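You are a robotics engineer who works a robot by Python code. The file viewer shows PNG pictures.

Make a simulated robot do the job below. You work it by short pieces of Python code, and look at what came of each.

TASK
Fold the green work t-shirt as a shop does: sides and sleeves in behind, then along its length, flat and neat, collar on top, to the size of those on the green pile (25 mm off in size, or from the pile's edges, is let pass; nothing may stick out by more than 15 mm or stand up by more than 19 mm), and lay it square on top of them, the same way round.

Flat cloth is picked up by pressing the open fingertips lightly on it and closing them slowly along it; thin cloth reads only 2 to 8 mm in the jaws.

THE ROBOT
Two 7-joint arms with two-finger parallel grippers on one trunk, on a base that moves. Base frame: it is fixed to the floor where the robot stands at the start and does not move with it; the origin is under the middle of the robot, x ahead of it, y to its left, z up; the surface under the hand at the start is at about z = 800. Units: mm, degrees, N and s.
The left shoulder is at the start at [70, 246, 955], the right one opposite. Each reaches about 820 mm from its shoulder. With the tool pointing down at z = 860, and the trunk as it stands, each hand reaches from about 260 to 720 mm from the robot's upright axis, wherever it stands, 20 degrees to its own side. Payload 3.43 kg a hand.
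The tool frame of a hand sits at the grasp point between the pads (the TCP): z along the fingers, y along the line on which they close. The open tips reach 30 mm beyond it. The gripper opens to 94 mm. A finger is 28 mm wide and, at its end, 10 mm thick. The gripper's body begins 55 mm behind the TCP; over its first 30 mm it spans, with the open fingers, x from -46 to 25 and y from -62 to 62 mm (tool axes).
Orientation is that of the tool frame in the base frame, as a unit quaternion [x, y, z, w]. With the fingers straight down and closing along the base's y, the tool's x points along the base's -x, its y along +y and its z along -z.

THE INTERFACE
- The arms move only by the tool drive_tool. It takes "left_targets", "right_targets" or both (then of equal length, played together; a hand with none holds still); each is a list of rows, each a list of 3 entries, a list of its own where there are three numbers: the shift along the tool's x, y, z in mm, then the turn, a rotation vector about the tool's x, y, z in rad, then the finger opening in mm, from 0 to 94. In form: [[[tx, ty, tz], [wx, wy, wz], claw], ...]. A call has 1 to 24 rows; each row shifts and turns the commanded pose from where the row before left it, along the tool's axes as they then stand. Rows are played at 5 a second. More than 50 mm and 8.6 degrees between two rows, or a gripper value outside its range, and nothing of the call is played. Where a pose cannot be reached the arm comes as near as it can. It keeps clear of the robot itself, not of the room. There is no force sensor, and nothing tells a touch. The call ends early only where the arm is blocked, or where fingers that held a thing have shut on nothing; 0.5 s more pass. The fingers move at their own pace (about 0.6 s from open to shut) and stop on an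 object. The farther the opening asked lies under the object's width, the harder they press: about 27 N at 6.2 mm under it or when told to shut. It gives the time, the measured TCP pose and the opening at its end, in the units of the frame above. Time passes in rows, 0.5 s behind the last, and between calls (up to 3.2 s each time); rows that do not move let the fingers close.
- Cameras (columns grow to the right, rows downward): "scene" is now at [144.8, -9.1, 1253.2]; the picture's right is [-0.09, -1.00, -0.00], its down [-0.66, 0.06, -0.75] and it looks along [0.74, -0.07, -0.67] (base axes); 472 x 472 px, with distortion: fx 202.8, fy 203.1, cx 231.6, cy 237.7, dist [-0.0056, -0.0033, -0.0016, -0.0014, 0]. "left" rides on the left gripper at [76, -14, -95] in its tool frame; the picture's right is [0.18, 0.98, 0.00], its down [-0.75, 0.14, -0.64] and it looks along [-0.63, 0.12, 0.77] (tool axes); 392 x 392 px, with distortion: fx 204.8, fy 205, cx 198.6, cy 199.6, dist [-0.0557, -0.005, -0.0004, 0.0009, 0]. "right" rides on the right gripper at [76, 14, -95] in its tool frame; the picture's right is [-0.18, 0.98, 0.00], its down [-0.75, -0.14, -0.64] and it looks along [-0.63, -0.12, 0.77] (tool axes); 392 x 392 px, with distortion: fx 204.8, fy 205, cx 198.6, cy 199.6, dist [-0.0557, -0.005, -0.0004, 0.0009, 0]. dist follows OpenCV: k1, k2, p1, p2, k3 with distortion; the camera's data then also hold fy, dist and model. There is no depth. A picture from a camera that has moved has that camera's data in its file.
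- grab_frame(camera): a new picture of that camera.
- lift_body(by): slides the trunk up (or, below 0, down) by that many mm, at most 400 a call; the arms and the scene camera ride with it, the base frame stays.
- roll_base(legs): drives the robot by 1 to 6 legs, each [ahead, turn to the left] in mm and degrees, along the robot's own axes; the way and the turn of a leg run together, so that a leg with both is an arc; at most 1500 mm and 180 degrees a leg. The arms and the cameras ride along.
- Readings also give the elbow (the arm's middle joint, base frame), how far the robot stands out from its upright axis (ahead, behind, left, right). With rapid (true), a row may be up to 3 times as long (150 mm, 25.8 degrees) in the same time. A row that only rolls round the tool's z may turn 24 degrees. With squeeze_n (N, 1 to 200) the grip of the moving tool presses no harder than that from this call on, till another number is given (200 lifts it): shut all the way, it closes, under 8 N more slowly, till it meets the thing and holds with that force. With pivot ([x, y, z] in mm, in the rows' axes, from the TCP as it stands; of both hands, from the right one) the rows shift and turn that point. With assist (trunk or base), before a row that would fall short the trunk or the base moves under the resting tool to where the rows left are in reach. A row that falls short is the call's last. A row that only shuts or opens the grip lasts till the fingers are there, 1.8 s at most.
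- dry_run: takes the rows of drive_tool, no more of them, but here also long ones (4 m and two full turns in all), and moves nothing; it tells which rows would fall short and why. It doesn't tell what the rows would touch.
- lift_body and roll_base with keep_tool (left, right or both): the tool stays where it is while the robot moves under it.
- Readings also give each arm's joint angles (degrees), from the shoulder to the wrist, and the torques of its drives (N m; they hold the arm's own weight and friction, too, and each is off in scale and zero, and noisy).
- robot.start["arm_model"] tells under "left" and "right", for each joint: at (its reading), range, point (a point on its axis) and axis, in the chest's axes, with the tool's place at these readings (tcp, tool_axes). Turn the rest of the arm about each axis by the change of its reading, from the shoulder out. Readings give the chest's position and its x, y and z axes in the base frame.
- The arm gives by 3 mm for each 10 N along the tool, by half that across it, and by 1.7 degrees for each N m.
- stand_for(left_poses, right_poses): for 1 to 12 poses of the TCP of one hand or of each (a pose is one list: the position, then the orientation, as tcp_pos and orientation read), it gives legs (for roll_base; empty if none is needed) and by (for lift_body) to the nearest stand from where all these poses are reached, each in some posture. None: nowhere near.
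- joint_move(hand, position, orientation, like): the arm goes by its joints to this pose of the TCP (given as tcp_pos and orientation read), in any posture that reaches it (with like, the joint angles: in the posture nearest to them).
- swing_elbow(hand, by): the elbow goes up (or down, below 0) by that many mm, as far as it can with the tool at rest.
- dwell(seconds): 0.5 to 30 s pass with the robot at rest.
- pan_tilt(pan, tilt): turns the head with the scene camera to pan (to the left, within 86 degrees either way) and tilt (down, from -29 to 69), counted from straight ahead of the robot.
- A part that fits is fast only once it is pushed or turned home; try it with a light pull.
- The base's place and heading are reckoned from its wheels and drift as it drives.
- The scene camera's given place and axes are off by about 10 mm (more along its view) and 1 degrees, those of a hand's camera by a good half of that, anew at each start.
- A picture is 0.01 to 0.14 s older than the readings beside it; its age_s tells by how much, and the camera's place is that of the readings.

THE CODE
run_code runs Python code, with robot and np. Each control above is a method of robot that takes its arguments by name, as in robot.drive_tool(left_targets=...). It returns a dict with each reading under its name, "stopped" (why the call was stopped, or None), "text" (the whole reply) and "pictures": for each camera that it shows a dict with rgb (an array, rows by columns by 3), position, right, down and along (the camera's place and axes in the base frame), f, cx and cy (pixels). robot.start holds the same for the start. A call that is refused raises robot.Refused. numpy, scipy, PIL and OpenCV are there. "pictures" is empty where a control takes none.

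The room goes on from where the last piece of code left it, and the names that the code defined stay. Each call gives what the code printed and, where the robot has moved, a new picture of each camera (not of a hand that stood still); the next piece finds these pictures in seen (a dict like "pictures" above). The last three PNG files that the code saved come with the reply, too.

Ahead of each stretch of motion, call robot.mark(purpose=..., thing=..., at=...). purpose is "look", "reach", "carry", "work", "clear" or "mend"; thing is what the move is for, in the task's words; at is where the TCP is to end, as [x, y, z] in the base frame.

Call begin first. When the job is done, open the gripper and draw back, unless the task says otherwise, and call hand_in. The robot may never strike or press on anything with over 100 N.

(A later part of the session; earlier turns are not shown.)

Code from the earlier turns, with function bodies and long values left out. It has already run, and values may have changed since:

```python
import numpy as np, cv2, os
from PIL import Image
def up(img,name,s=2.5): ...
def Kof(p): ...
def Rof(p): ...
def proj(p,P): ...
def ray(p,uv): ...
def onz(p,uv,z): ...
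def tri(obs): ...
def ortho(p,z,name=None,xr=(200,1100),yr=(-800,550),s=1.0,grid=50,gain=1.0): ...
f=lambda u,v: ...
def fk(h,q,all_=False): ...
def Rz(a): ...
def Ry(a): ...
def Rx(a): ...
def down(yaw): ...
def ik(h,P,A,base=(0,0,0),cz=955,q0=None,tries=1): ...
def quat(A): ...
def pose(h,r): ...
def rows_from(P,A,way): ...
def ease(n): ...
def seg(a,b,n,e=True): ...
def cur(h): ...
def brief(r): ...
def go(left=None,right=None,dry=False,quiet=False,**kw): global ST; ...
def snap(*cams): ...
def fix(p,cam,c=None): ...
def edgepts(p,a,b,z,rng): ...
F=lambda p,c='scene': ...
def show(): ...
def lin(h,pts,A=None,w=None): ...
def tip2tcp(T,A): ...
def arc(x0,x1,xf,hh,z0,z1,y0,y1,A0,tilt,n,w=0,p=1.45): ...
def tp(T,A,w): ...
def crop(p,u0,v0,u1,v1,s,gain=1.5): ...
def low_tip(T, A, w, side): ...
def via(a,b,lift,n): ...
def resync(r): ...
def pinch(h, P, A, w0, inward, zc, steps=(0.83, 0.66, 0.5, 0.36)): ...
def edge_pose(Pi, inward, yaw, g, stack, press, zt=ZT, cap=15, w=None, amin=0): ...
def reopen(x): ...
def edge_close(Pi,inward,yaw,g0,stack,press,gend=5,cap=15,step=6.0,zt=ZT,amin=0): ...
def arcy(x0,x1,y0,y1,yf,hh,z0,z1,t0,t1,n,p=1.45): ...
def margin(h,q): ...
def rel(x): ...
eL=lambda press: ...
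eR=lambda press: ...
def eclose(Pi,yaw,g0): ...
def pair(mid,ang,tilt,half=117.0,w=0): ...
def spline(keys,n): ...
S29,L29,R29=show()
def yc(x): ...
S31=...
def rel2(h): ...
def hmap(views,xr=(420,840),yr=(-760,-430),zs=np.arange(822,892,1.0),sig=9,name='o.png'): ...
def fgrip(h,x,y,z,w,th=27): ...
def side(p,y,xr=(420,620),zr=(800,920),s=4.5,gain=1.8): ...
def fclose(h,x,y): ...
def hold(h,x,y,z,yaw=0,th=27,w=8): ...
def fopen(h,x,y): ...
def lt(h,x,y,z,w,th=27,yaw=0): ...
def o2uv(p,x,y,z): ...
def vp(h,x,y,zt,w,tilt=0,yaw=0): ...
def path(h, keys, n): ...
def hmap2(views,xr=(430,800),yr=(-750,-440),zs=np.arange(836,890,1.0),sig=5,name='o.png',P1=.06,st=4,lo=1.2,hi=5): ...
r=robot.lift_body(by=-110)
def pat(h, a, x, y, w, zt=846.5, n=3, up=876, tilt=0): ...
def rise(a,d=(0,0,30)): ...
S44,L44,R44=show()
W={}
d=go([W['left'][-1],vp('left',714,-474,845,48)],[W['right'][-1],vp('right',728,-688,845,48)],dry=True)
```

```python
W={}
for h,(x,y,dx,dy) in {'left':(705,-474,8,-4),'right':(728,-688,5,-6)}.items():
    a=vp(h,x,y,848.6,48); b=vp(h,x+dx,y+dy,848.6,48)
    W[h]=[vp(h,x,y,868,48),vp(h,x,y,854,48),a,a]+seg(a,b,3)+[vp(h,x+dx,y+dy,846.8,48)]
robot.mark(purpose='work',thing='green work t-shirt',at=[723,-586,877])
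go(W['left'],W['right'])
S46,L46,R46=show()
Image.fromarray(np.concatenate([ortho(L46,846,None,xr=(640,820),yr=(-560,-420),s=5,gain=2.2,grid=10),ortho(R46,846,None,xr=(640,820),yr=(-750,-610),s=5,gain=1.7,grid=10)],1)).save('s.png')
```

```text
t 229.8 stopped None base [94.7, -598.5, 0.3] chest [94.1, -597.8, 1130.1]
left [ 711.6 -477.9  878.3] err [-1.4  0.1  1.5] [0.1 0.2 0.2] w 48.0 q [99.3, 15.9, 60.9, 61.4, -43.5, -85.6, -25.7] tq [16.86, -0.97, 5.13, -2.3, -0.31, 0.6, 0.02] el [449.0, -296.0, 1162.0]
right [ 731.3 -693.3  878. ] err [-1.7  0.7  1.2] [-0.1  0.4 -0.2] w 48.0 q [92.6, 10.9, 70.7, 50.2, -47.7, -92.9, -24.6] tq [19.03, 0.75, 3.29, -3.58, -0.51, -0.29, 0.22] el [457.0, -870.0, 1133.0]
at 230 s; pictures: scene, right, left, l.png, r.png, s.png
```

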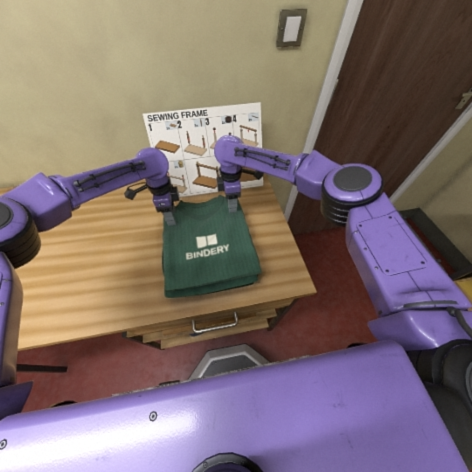

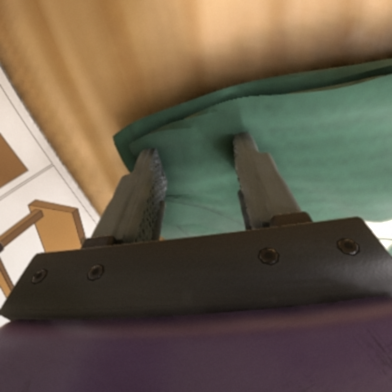

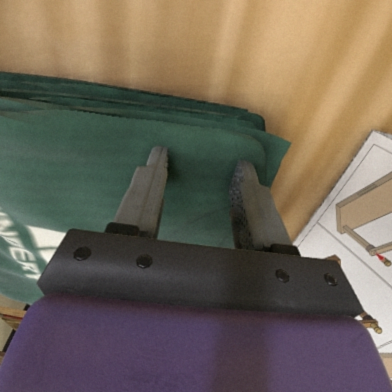

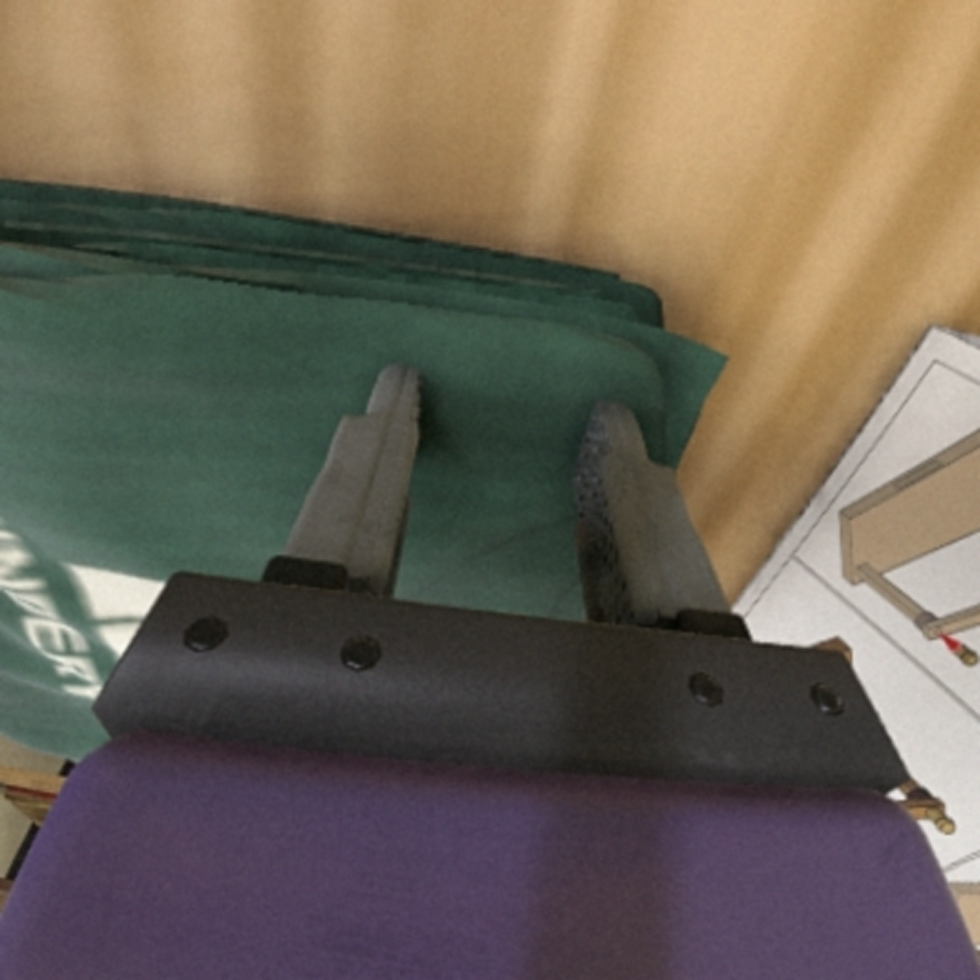

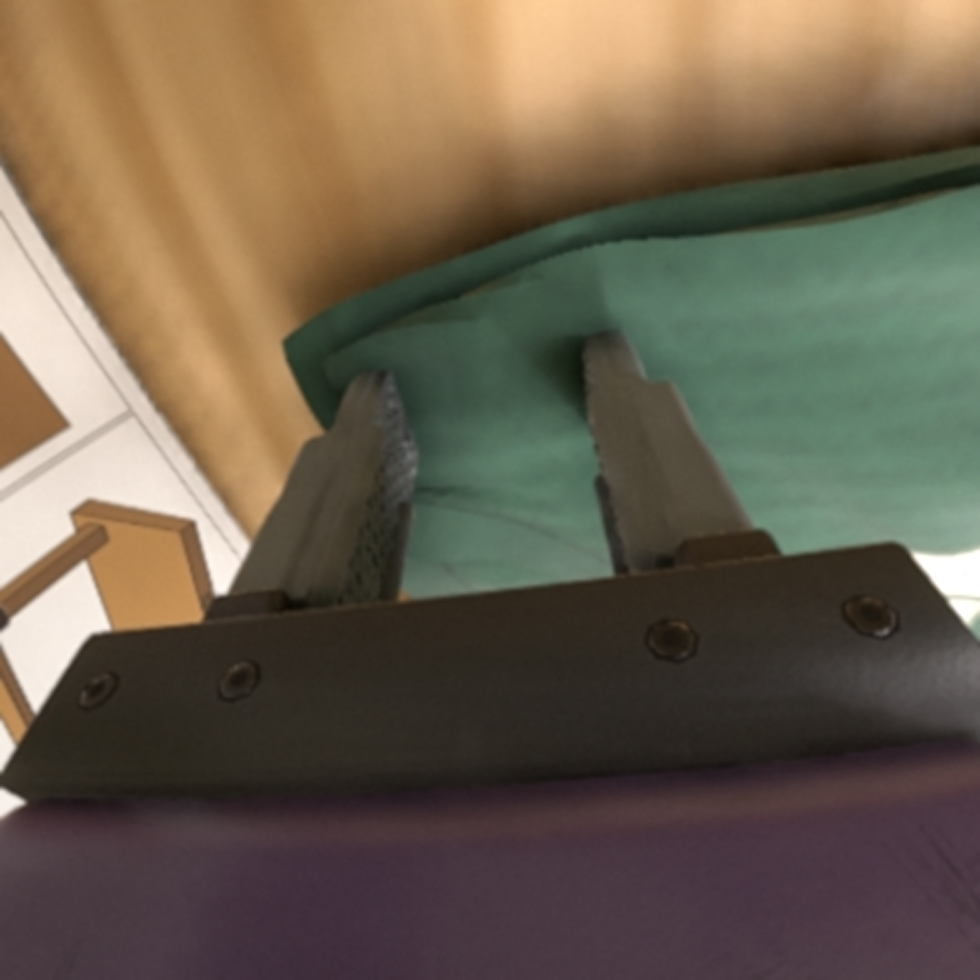

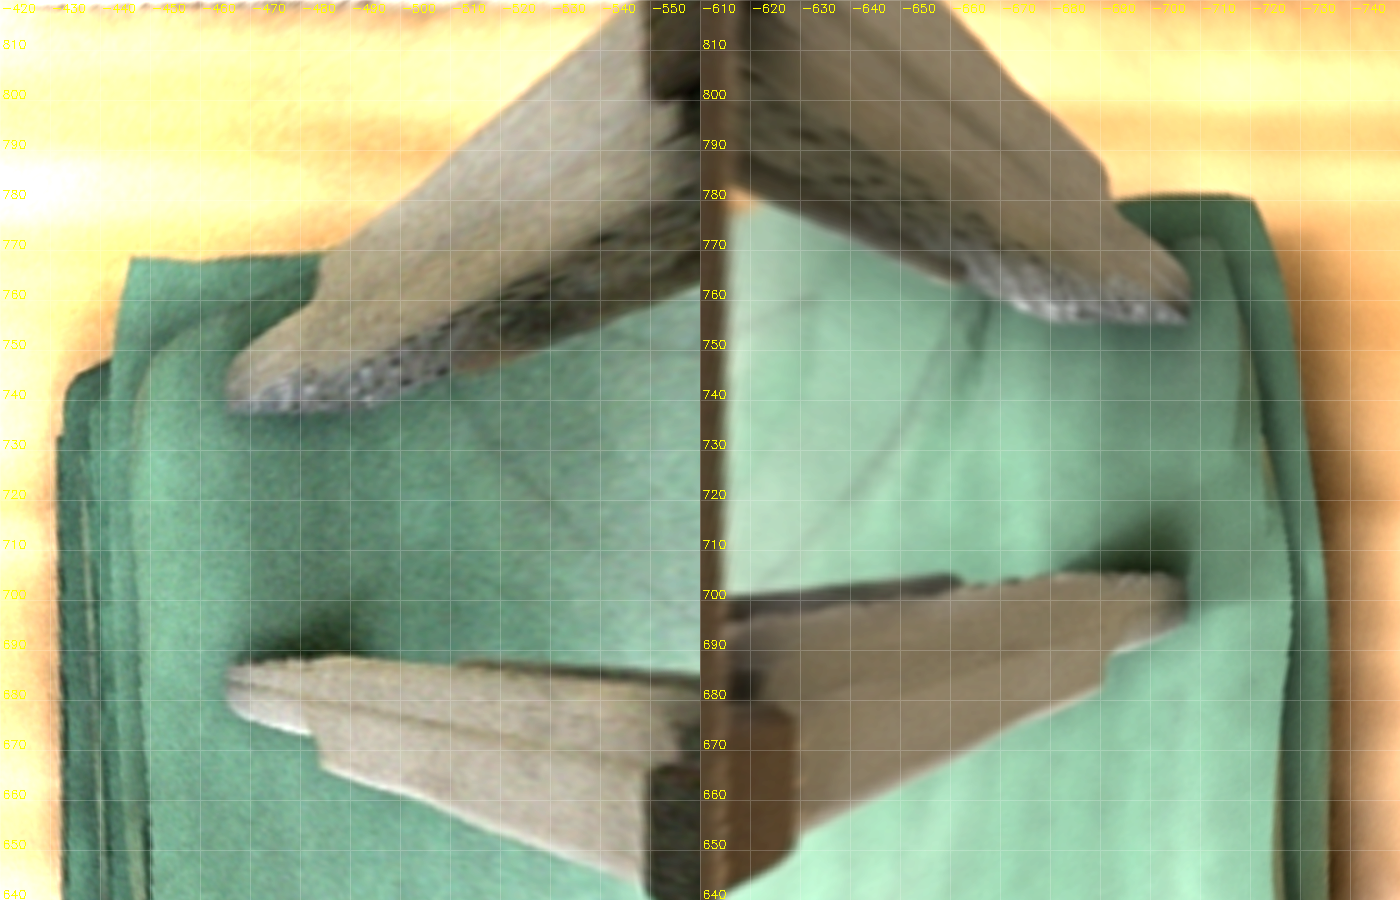

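```python
robot.mark(purpose='work',thing='green work t-shirt',at=[720,-477,877])
a=cur('left'); go(seg(a,(a[0]+np.array([8,1.5,0]),a[1],48),4))
S47,L47,R47=show()
Image.fromarray(np.concatenate([ortho(L47,846,None,xr=(640,820),yr=(-560,-420),s=4.5,gain=2.2,grid=10),ortho(S47,850,None,xr=(415,820),yr=(-770,-420),s=2.0,gain=1.9,grid=20)],1)).save('s.png')
```

```text
t 231.2 stopped None base [94.7, -598.5, 0.3] chest [94.0, -598.2, 1130.0]
left [ 718.8 -477.4  878.3] err [-2.2 -0.9  1.5] [-0.2  0.5  0.2] w 48.0 q [98.4, 14.7, 61.1, 58.2, -42.5, -86.5, -27.2] tq [17.05, -0.36, 4.82, -3.94, -0.77, 0.2, -0.09] el [450.0, -302.0, 1158.0]
right [ 731.2 -693.6  878.1] err [-1.8  0.4  1.3] [ 0.1  0.4 -0.3] w 48.0 q [92.6, 10.9, 70.7, 50.2, -47.7, -92.8, -24.6] tq [18.89, 1.43, 3.38, -3.56, -0.62, -0.35, 0.21] el [457.0, -871.0, 1133.0]
at 231 s; pictures: scene, left, l.png, r.png, s.png
```

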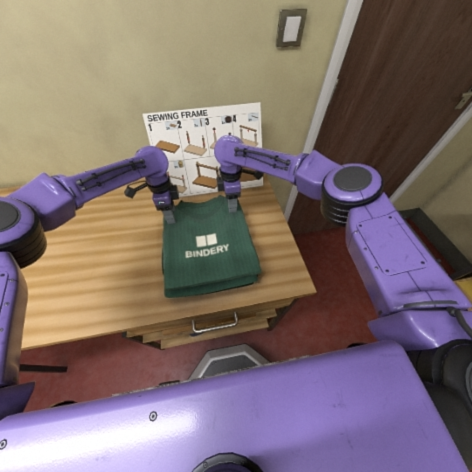

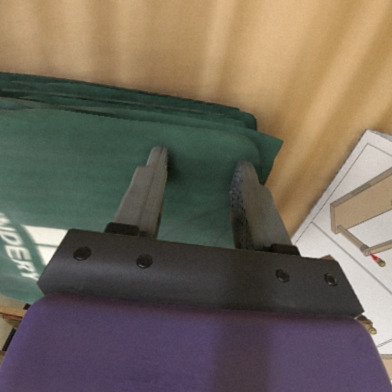

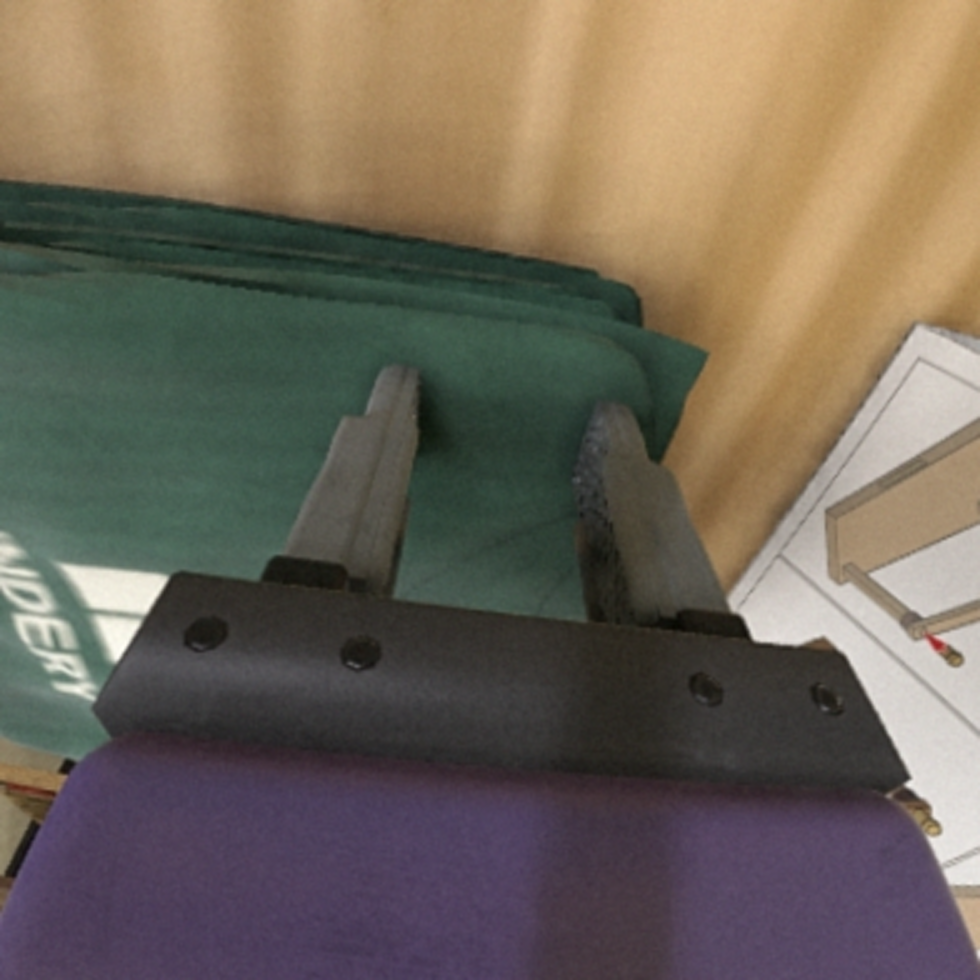

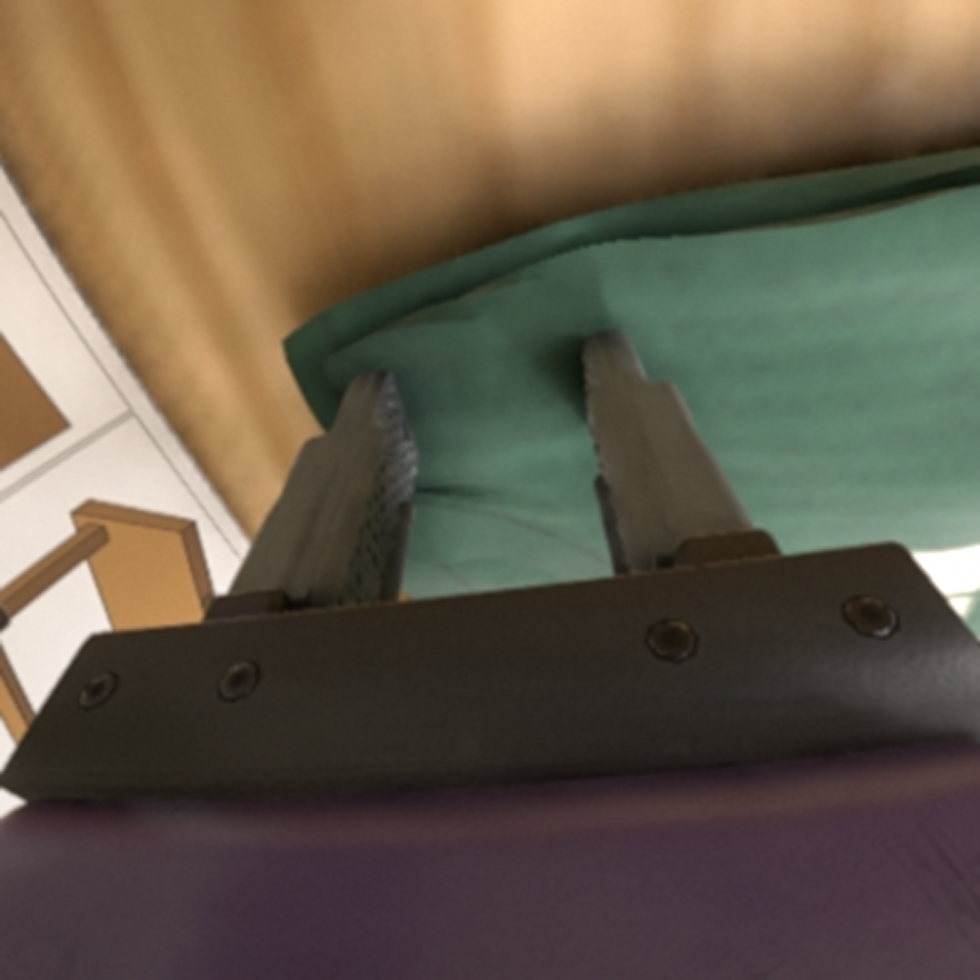

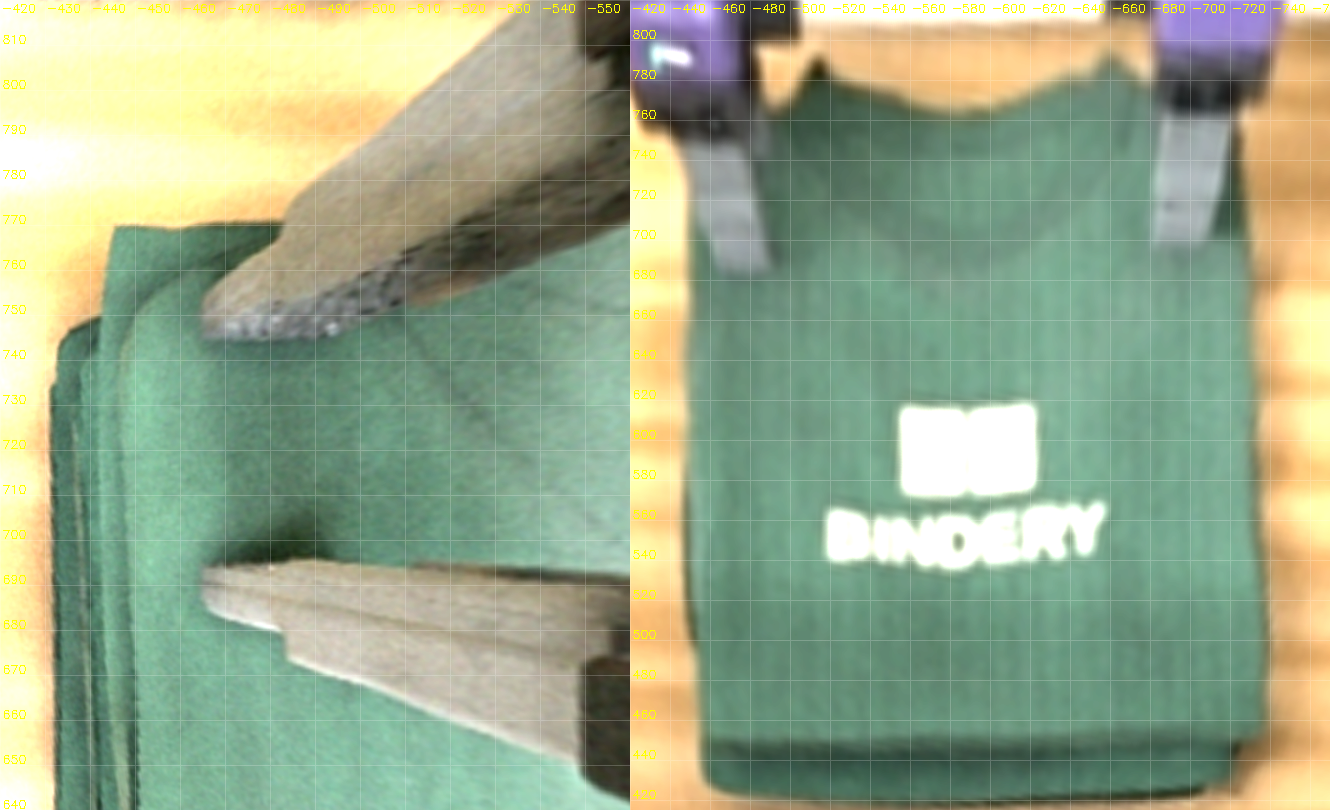

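```python
W={}
for h,y in (('left',-430),('right',-755)):
    w=rise(cur(h),(-2,0,35)); w+=seg(w[-1],vp(h,600,y,1040,94),8); W[h]=w
robot.mark(purpose='clear',thing='green work t-shirt',at=[600,-592,1070])
go(W['left'],W['right'])
S48,L48,R48=[F(p,c) for p,c in zip(snap('scene','left','right'),('scene','left','right'))]
H,C=hmap2([L48,R48],name='a.png')
Image.fromarray(np.concatenate([ortho(L48,850,None,xr=(410,820),yr=(-770,-420),s=2.3,gain=2.2,grid=20),ortho(R48,850,None,xr=(410,820),yr=(-770,-420),s=2.3,gain=1.7,grid=20)],1)).save('b.png')
Image.fromarray(ortho(S48,850,None,xr=(410,820),yr=(-770,-420),s=2.3,gain=1.9,grid=20)).save('c.png')
```

```text
t 234.0 stopped None base [94.7, -598.5, 0.3] chest [96.2, -598.4, 1130.7]
left [ 600.6 -430.4 1069. ] err [ 0.6 -0.4 -1. ] [-0.   0.3  0.2] w 94.0 q [129.8, 37.5, 60.4, 96.3, -27.9, -102.1, -9.2] tq [13.84, -2.92, 7.42, -4.1, -0.08, -0.03, 0.06] el [362.0, -195.0, 1276.0]
right [ 600.  -754.6 1069.1] err [ 0.   0.4 -0.9] [-0.4  0.1 -0.2] w 93.8 q [122.6, 39.1, 70.0, 96.5, -30.5, -108.6, -2.0] tq [16.46, -1.69, 6.47, -4.31, 0.02, -0.2, 0.29] el [377.0, -1004.0, 1253.0]
at 234 s; pictures: scene, right, left, a.png, b.png, c.png
```

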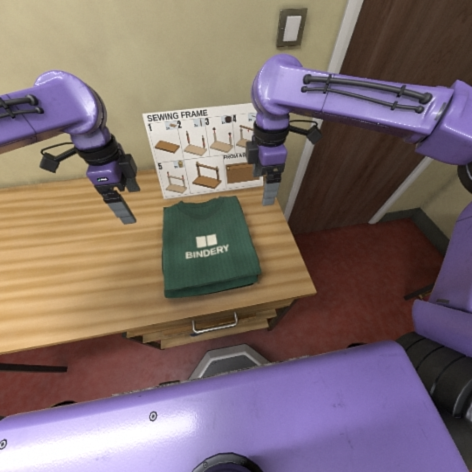

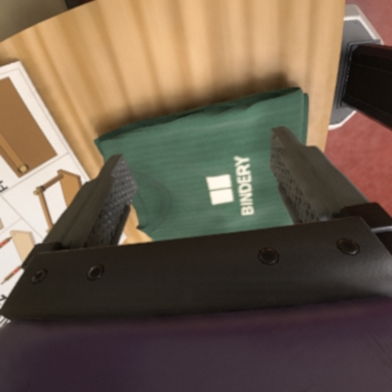

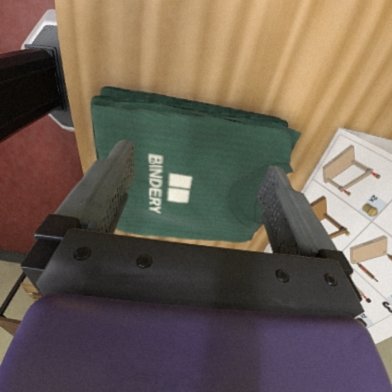

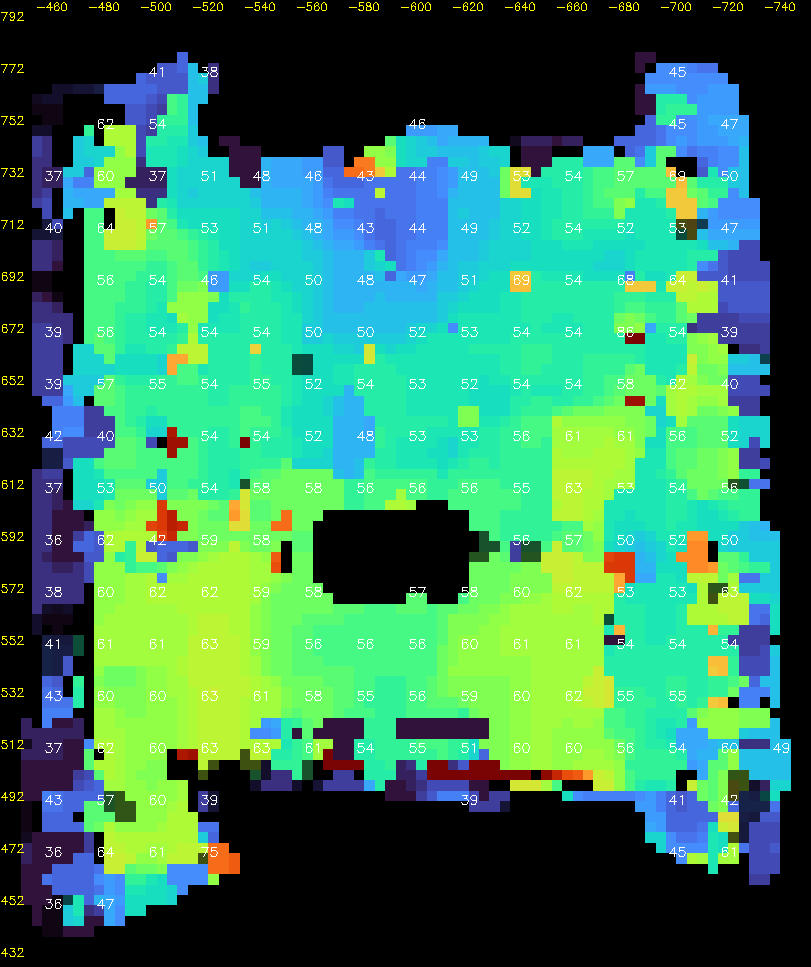

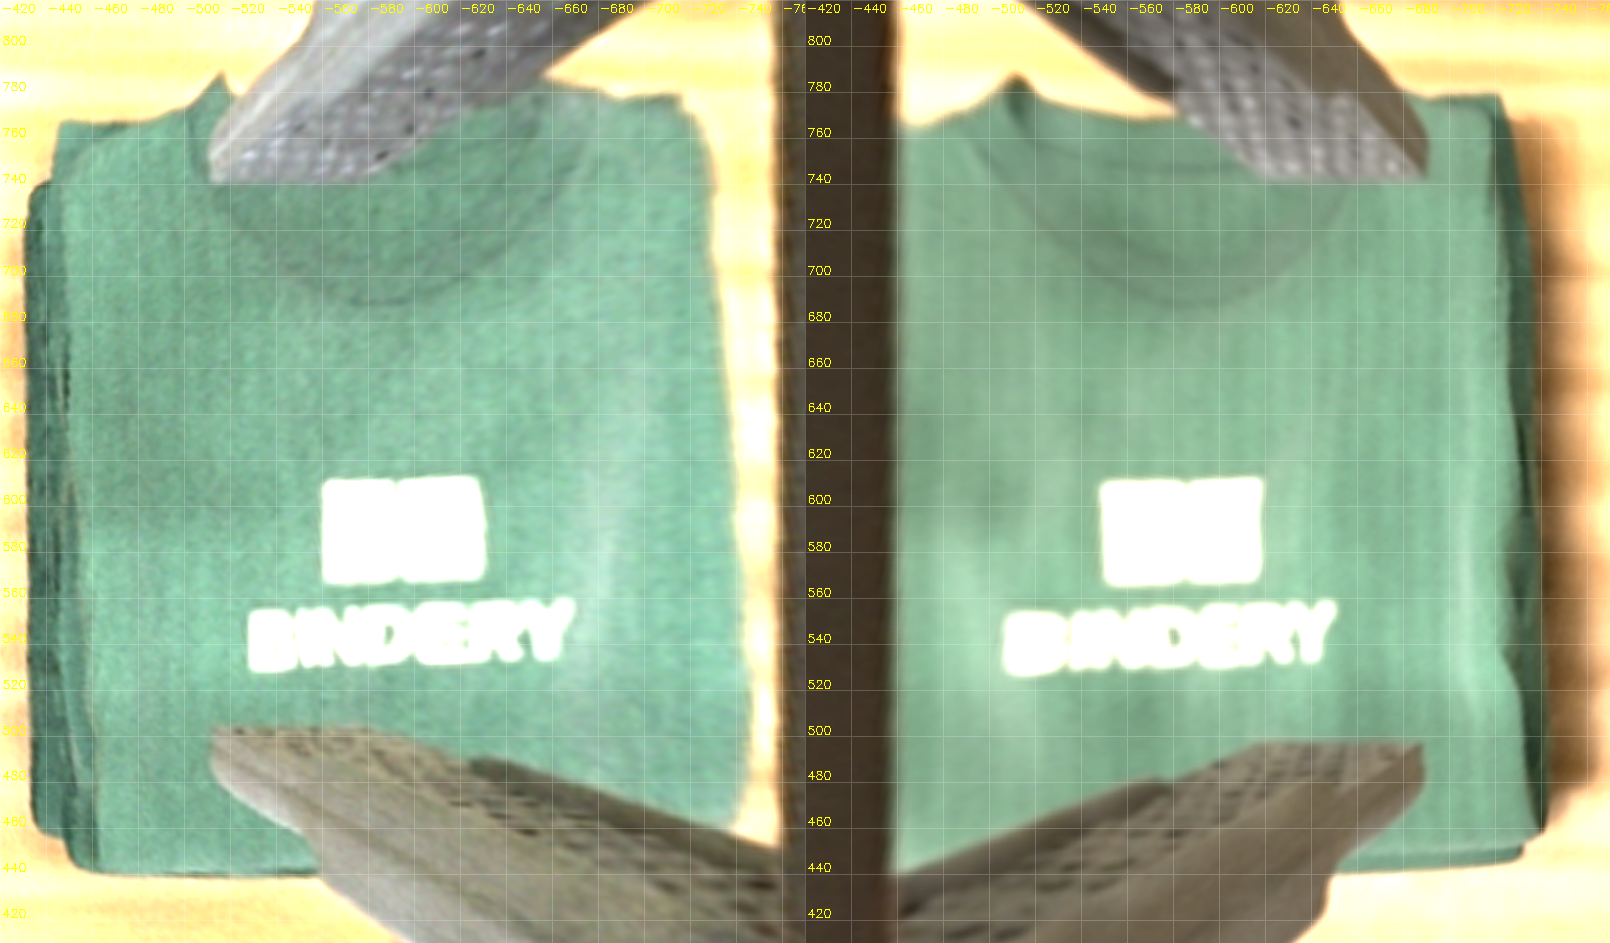

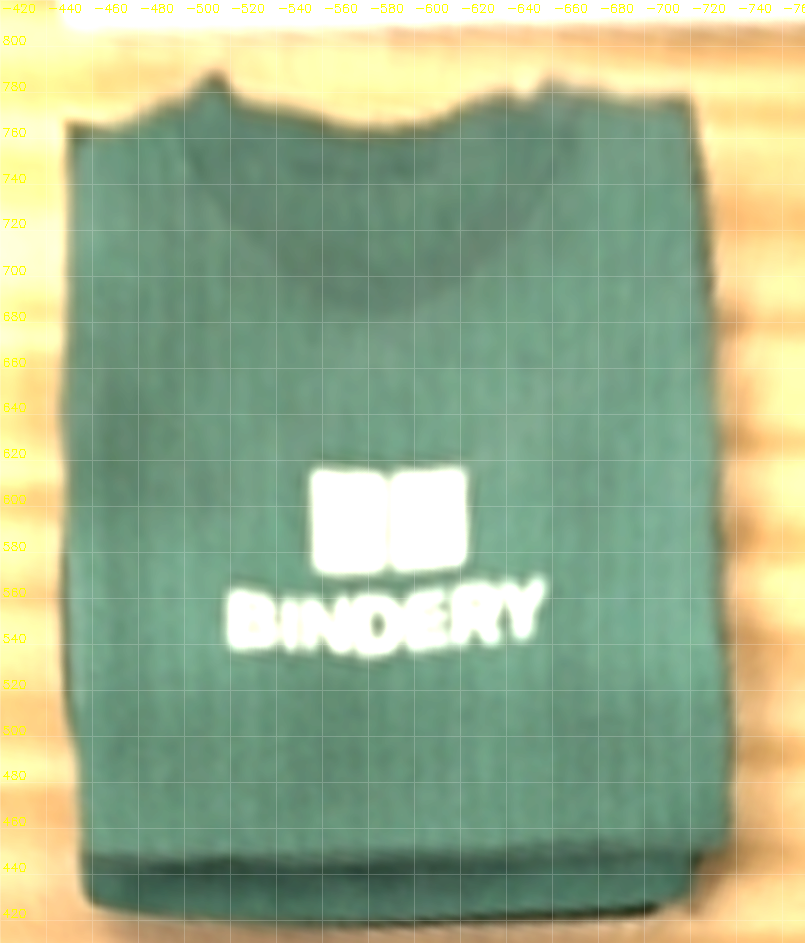

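```python
W={}
for h,(B_,A_) in {'left':((548,-518,48),(489,-481,58)),'right':((585,-660,50),(528,-711,50))}.items():
    w=pat(h,cur(h),*B_,zt=846,n=7,up=880); w+=rise(w[-1],(-3,0,29)); w+=pat(h,w[-1],*A_,zt=846,n=3,up=876); W[h]=w
robot.mark(purpose='work',thing='green work t-shirt',at=[508,-596,876])
go(W['left'],W['right'])
S49,L49,R49=[F(p,c) for p,c in zip(snap('scene','left','right'),('scene','left','right'))]
W={}
for h,y in (('left',-435),('right',-750)):
    w=rise(cur(h),(0,0,35)); w+=seg(w[-1],vp(h,505,y,1035,94),7); W[h]=w
robot.mark(purpose='clear',thing='green work t-shirt',at=[505,-592,1065])
go(W['left'],W['right'])
S50,L50,R50=[F(p,c) for p,c in zip(snap('scene','left','right'),('scene','left','right'))]
H,C=hmap2([L50,R50],name='a.png')
Image.fromarray(np.concatenate([ortho(L50,850,None,xr=(410,820),yr=(-770,-420),s=2.3,gain=2.2,grid=20),ortho(R50,850,None,xr=(410,820),yr=(-770,-420),s=2.3,gain=1.7,grid=20)],1)).save('b.png')
Image.fromarray(ortho(S50,850,None,xr=(410,820),yr=(-770,-420),s=2.3,gain=1.9,grid=20)).save('c.png')
```

```text
t 238.1 stopped None base [94.7, -598.5, 0.3] chest [94.6, -598.4, 1130.4]
left [ 488.2 -482.2  878.7] err [-0.8 -1.2  2.7] [-0.   0.3 -0. ] w 58.2 q [115.9, 36.1, 53.0, 122.1, -61.5, -72.8, 7.1] tq [9.59, -1.51, 3.91, -1.54, -0.49, -0.23, -0.1] el [395.0, -199.0, 1223.0]
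right [ 527.1 -711.2  878. ] err [-0.9 -0.2  2. ] [-0.2 -0.3 -0.2] w 49.8 q [105.1, 38.3, 63.5, 114.4, -62.3, -82.9, 6.9] tq [12.67, -0.29, 4.08, -1.06, 0.12, -0.16, 0.22] el [406.0, -1002.0, 1181.0]
t 240.4 stopped None base [94.7, -598.5, 0.3] chest [96.1, -598.1, 1130.4]
left [ 505.6 -435.5 1064.1] err [ 0.6 -0.5 -0.9] [-0.   0.2  0.2] w 94.0 q [138.6, 46.7, 59.2, 118.5, -28.4, -99.1, 1.0] tq [10.95, -3.98, 6.6, -3.84, -0.08, -0.17, 0.01] el [319.0, -157.9, 1283.0]
right [ 504.8 -749.8 1064. ] err [-0.2  0.2 -1. ] [-0.3  0.  -0.3] w 94.0 q [129.2, 48.3, 69.6, 118.5, -29.7, -106.0, 8.9] tq [13.58, -2.37, 5.88, -4.33, 0.05, -0.21, 0.2] el [340.0, -1041.0, 1257.0]
at 240 s; pictures: scene, right, left, a.png, b.png, c.png
```

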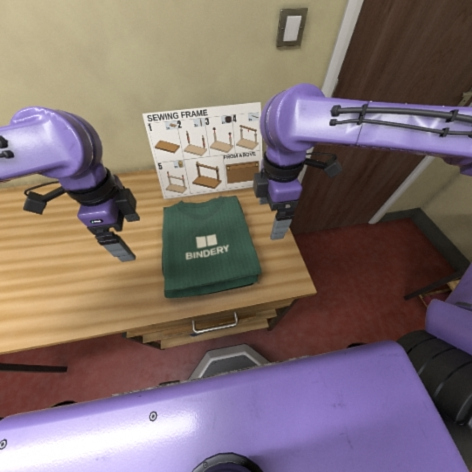

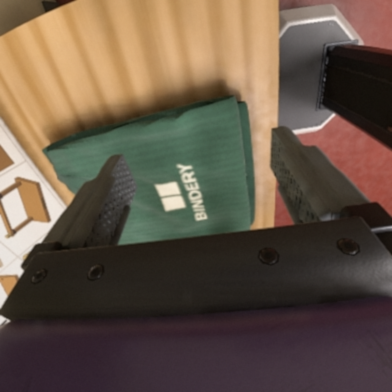

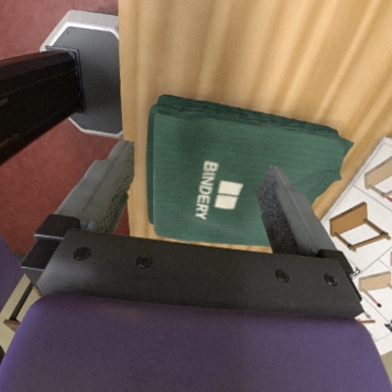

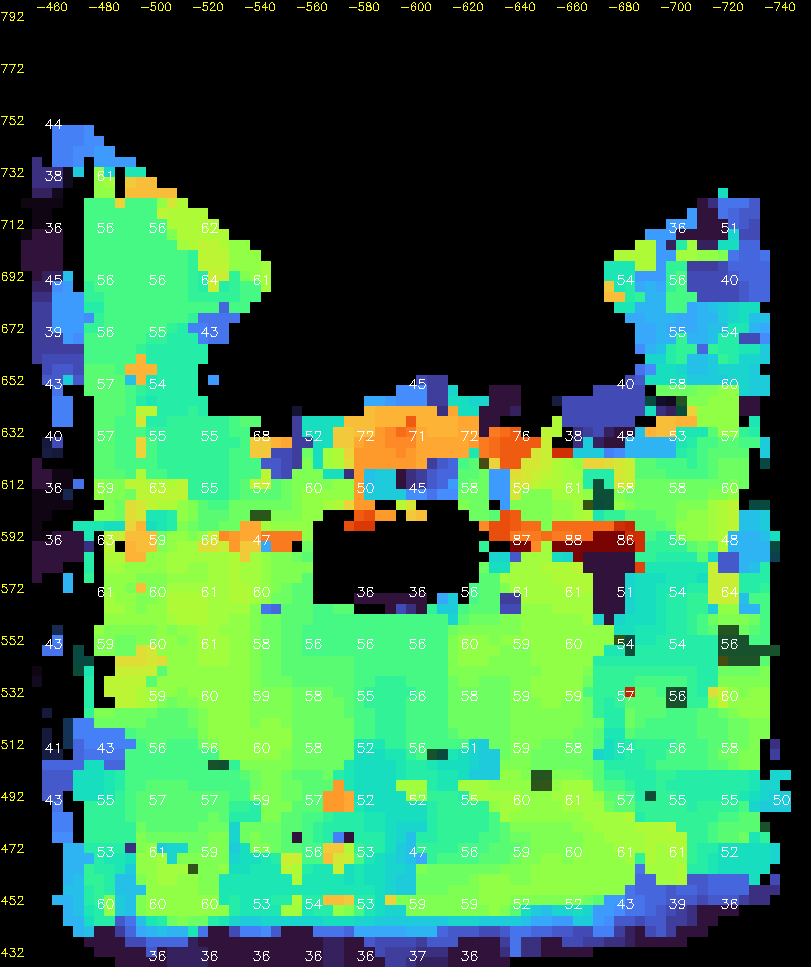

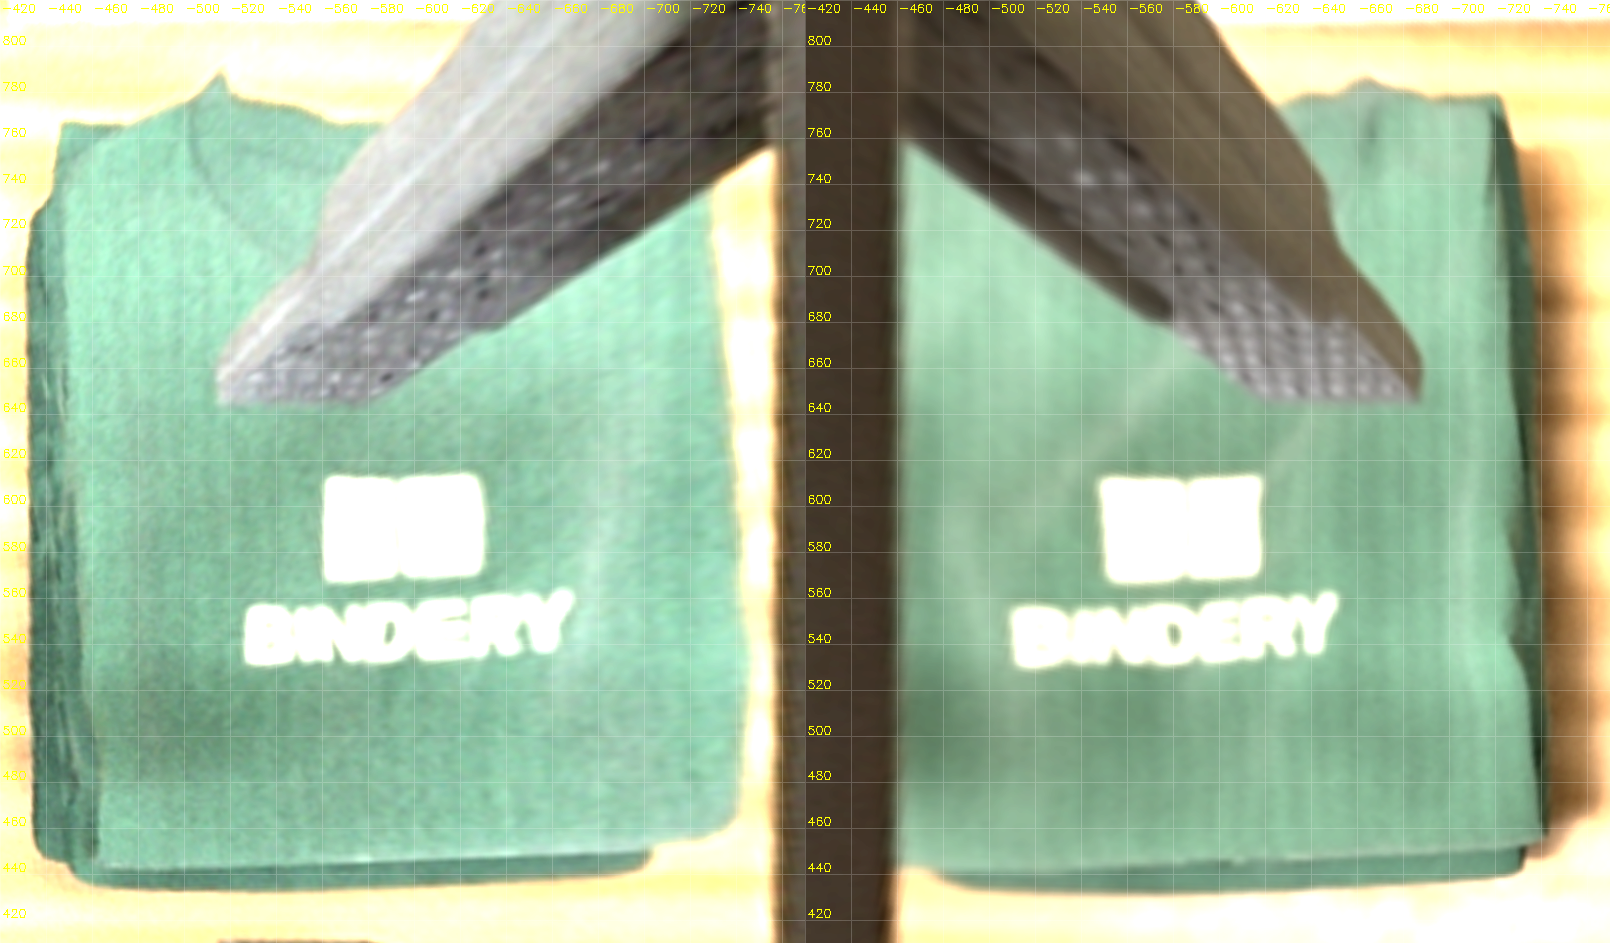

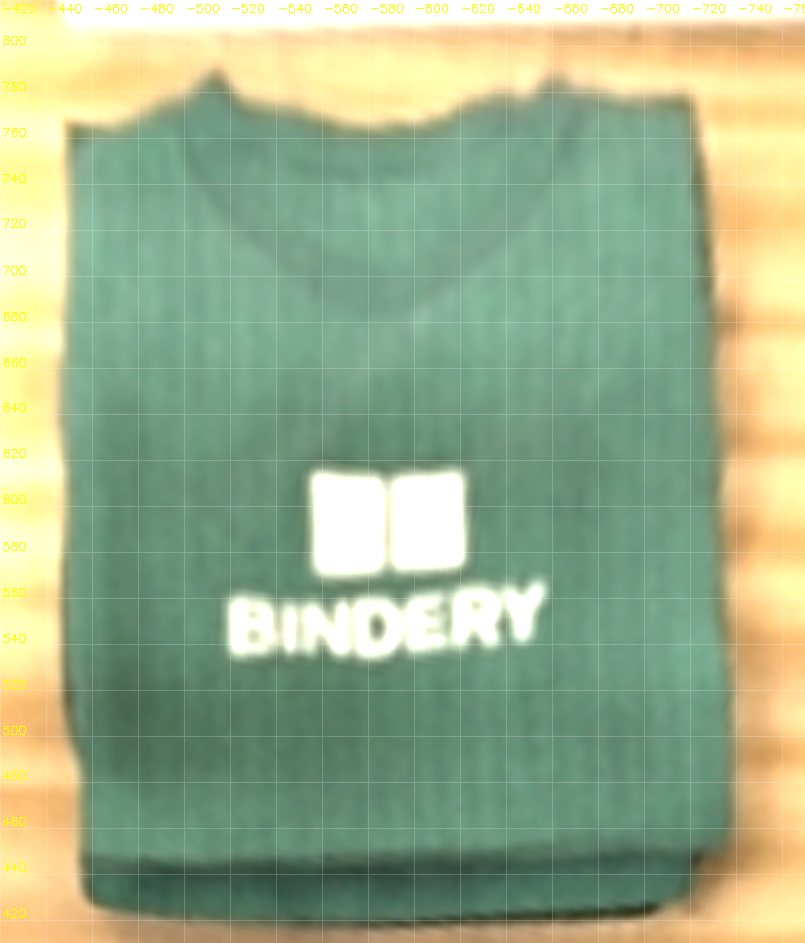

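```python
a=[ortho(p,806,None,xr=(400,800),yr=(-540,-420),s=2.2,gain=2.0,grid=20) for p in (L29,L50)]
b=[ortho(p,800,None,xr=(560,960),yr=(-780,-400),s=1.1,gain=1.0,grid=50) for p in (S31,S50)]
Image.fromarray(np.concatenate(a+[np.concatenate(b,0)],1)).save('a.png')
up(S50['rgb'],'s.png')
```

```text
at 240 s; pictures: a.png, s.png
```

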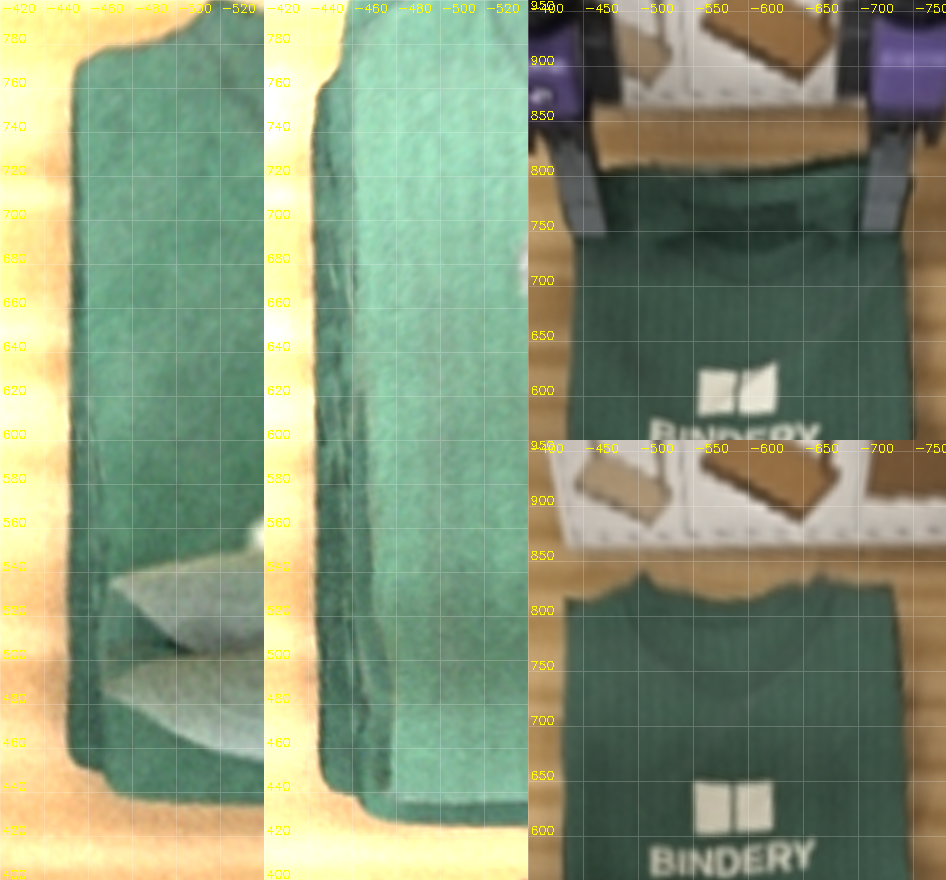

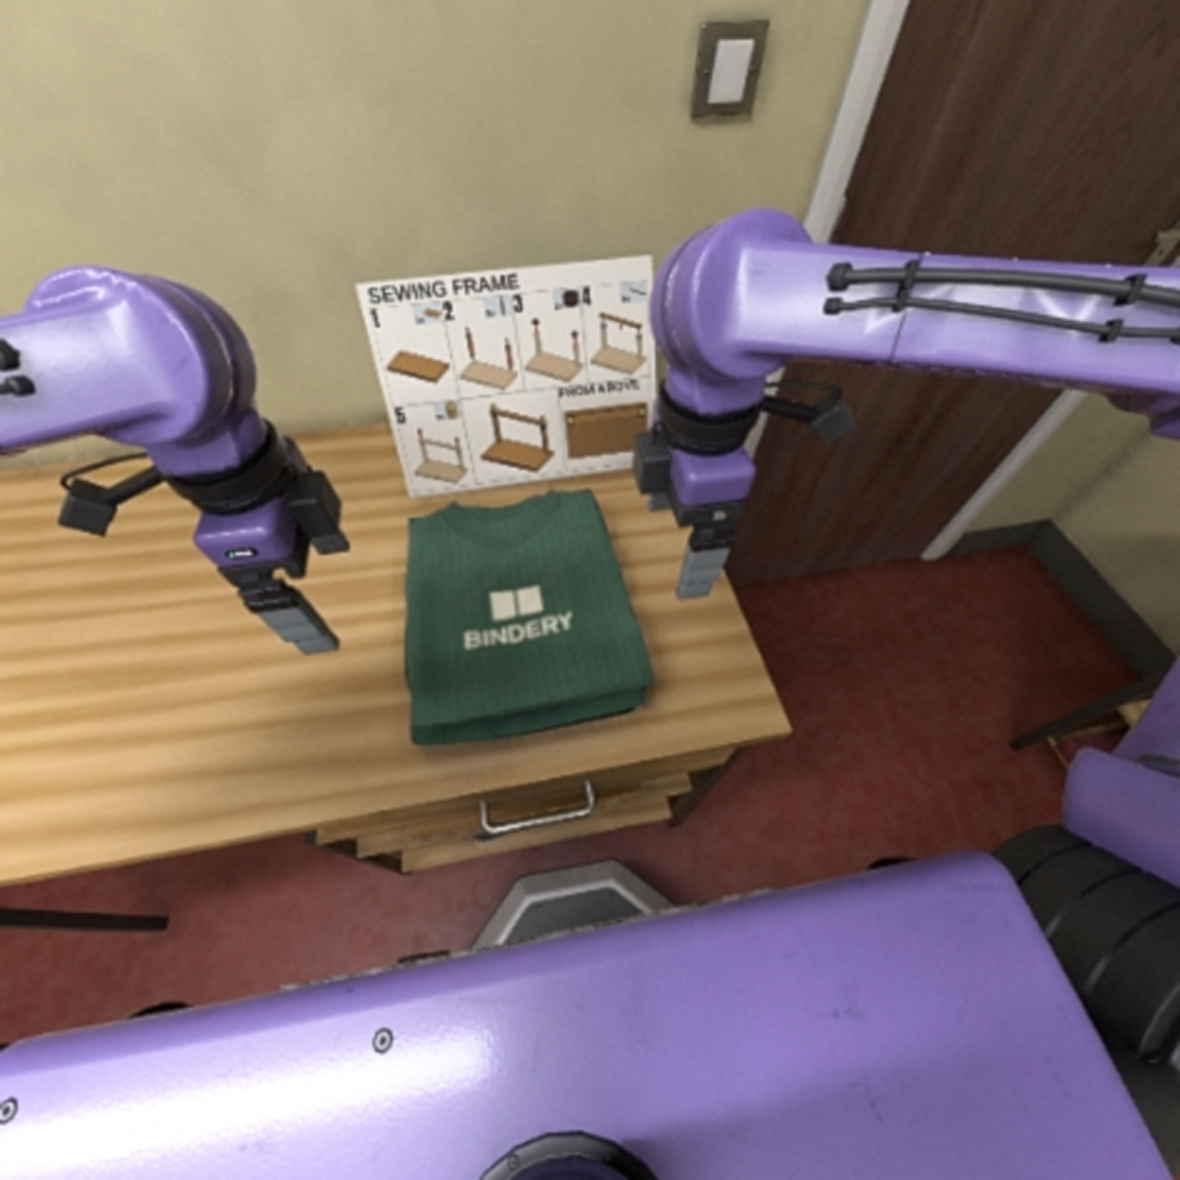

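Request:
hand_in()

```text
Handed in.
```

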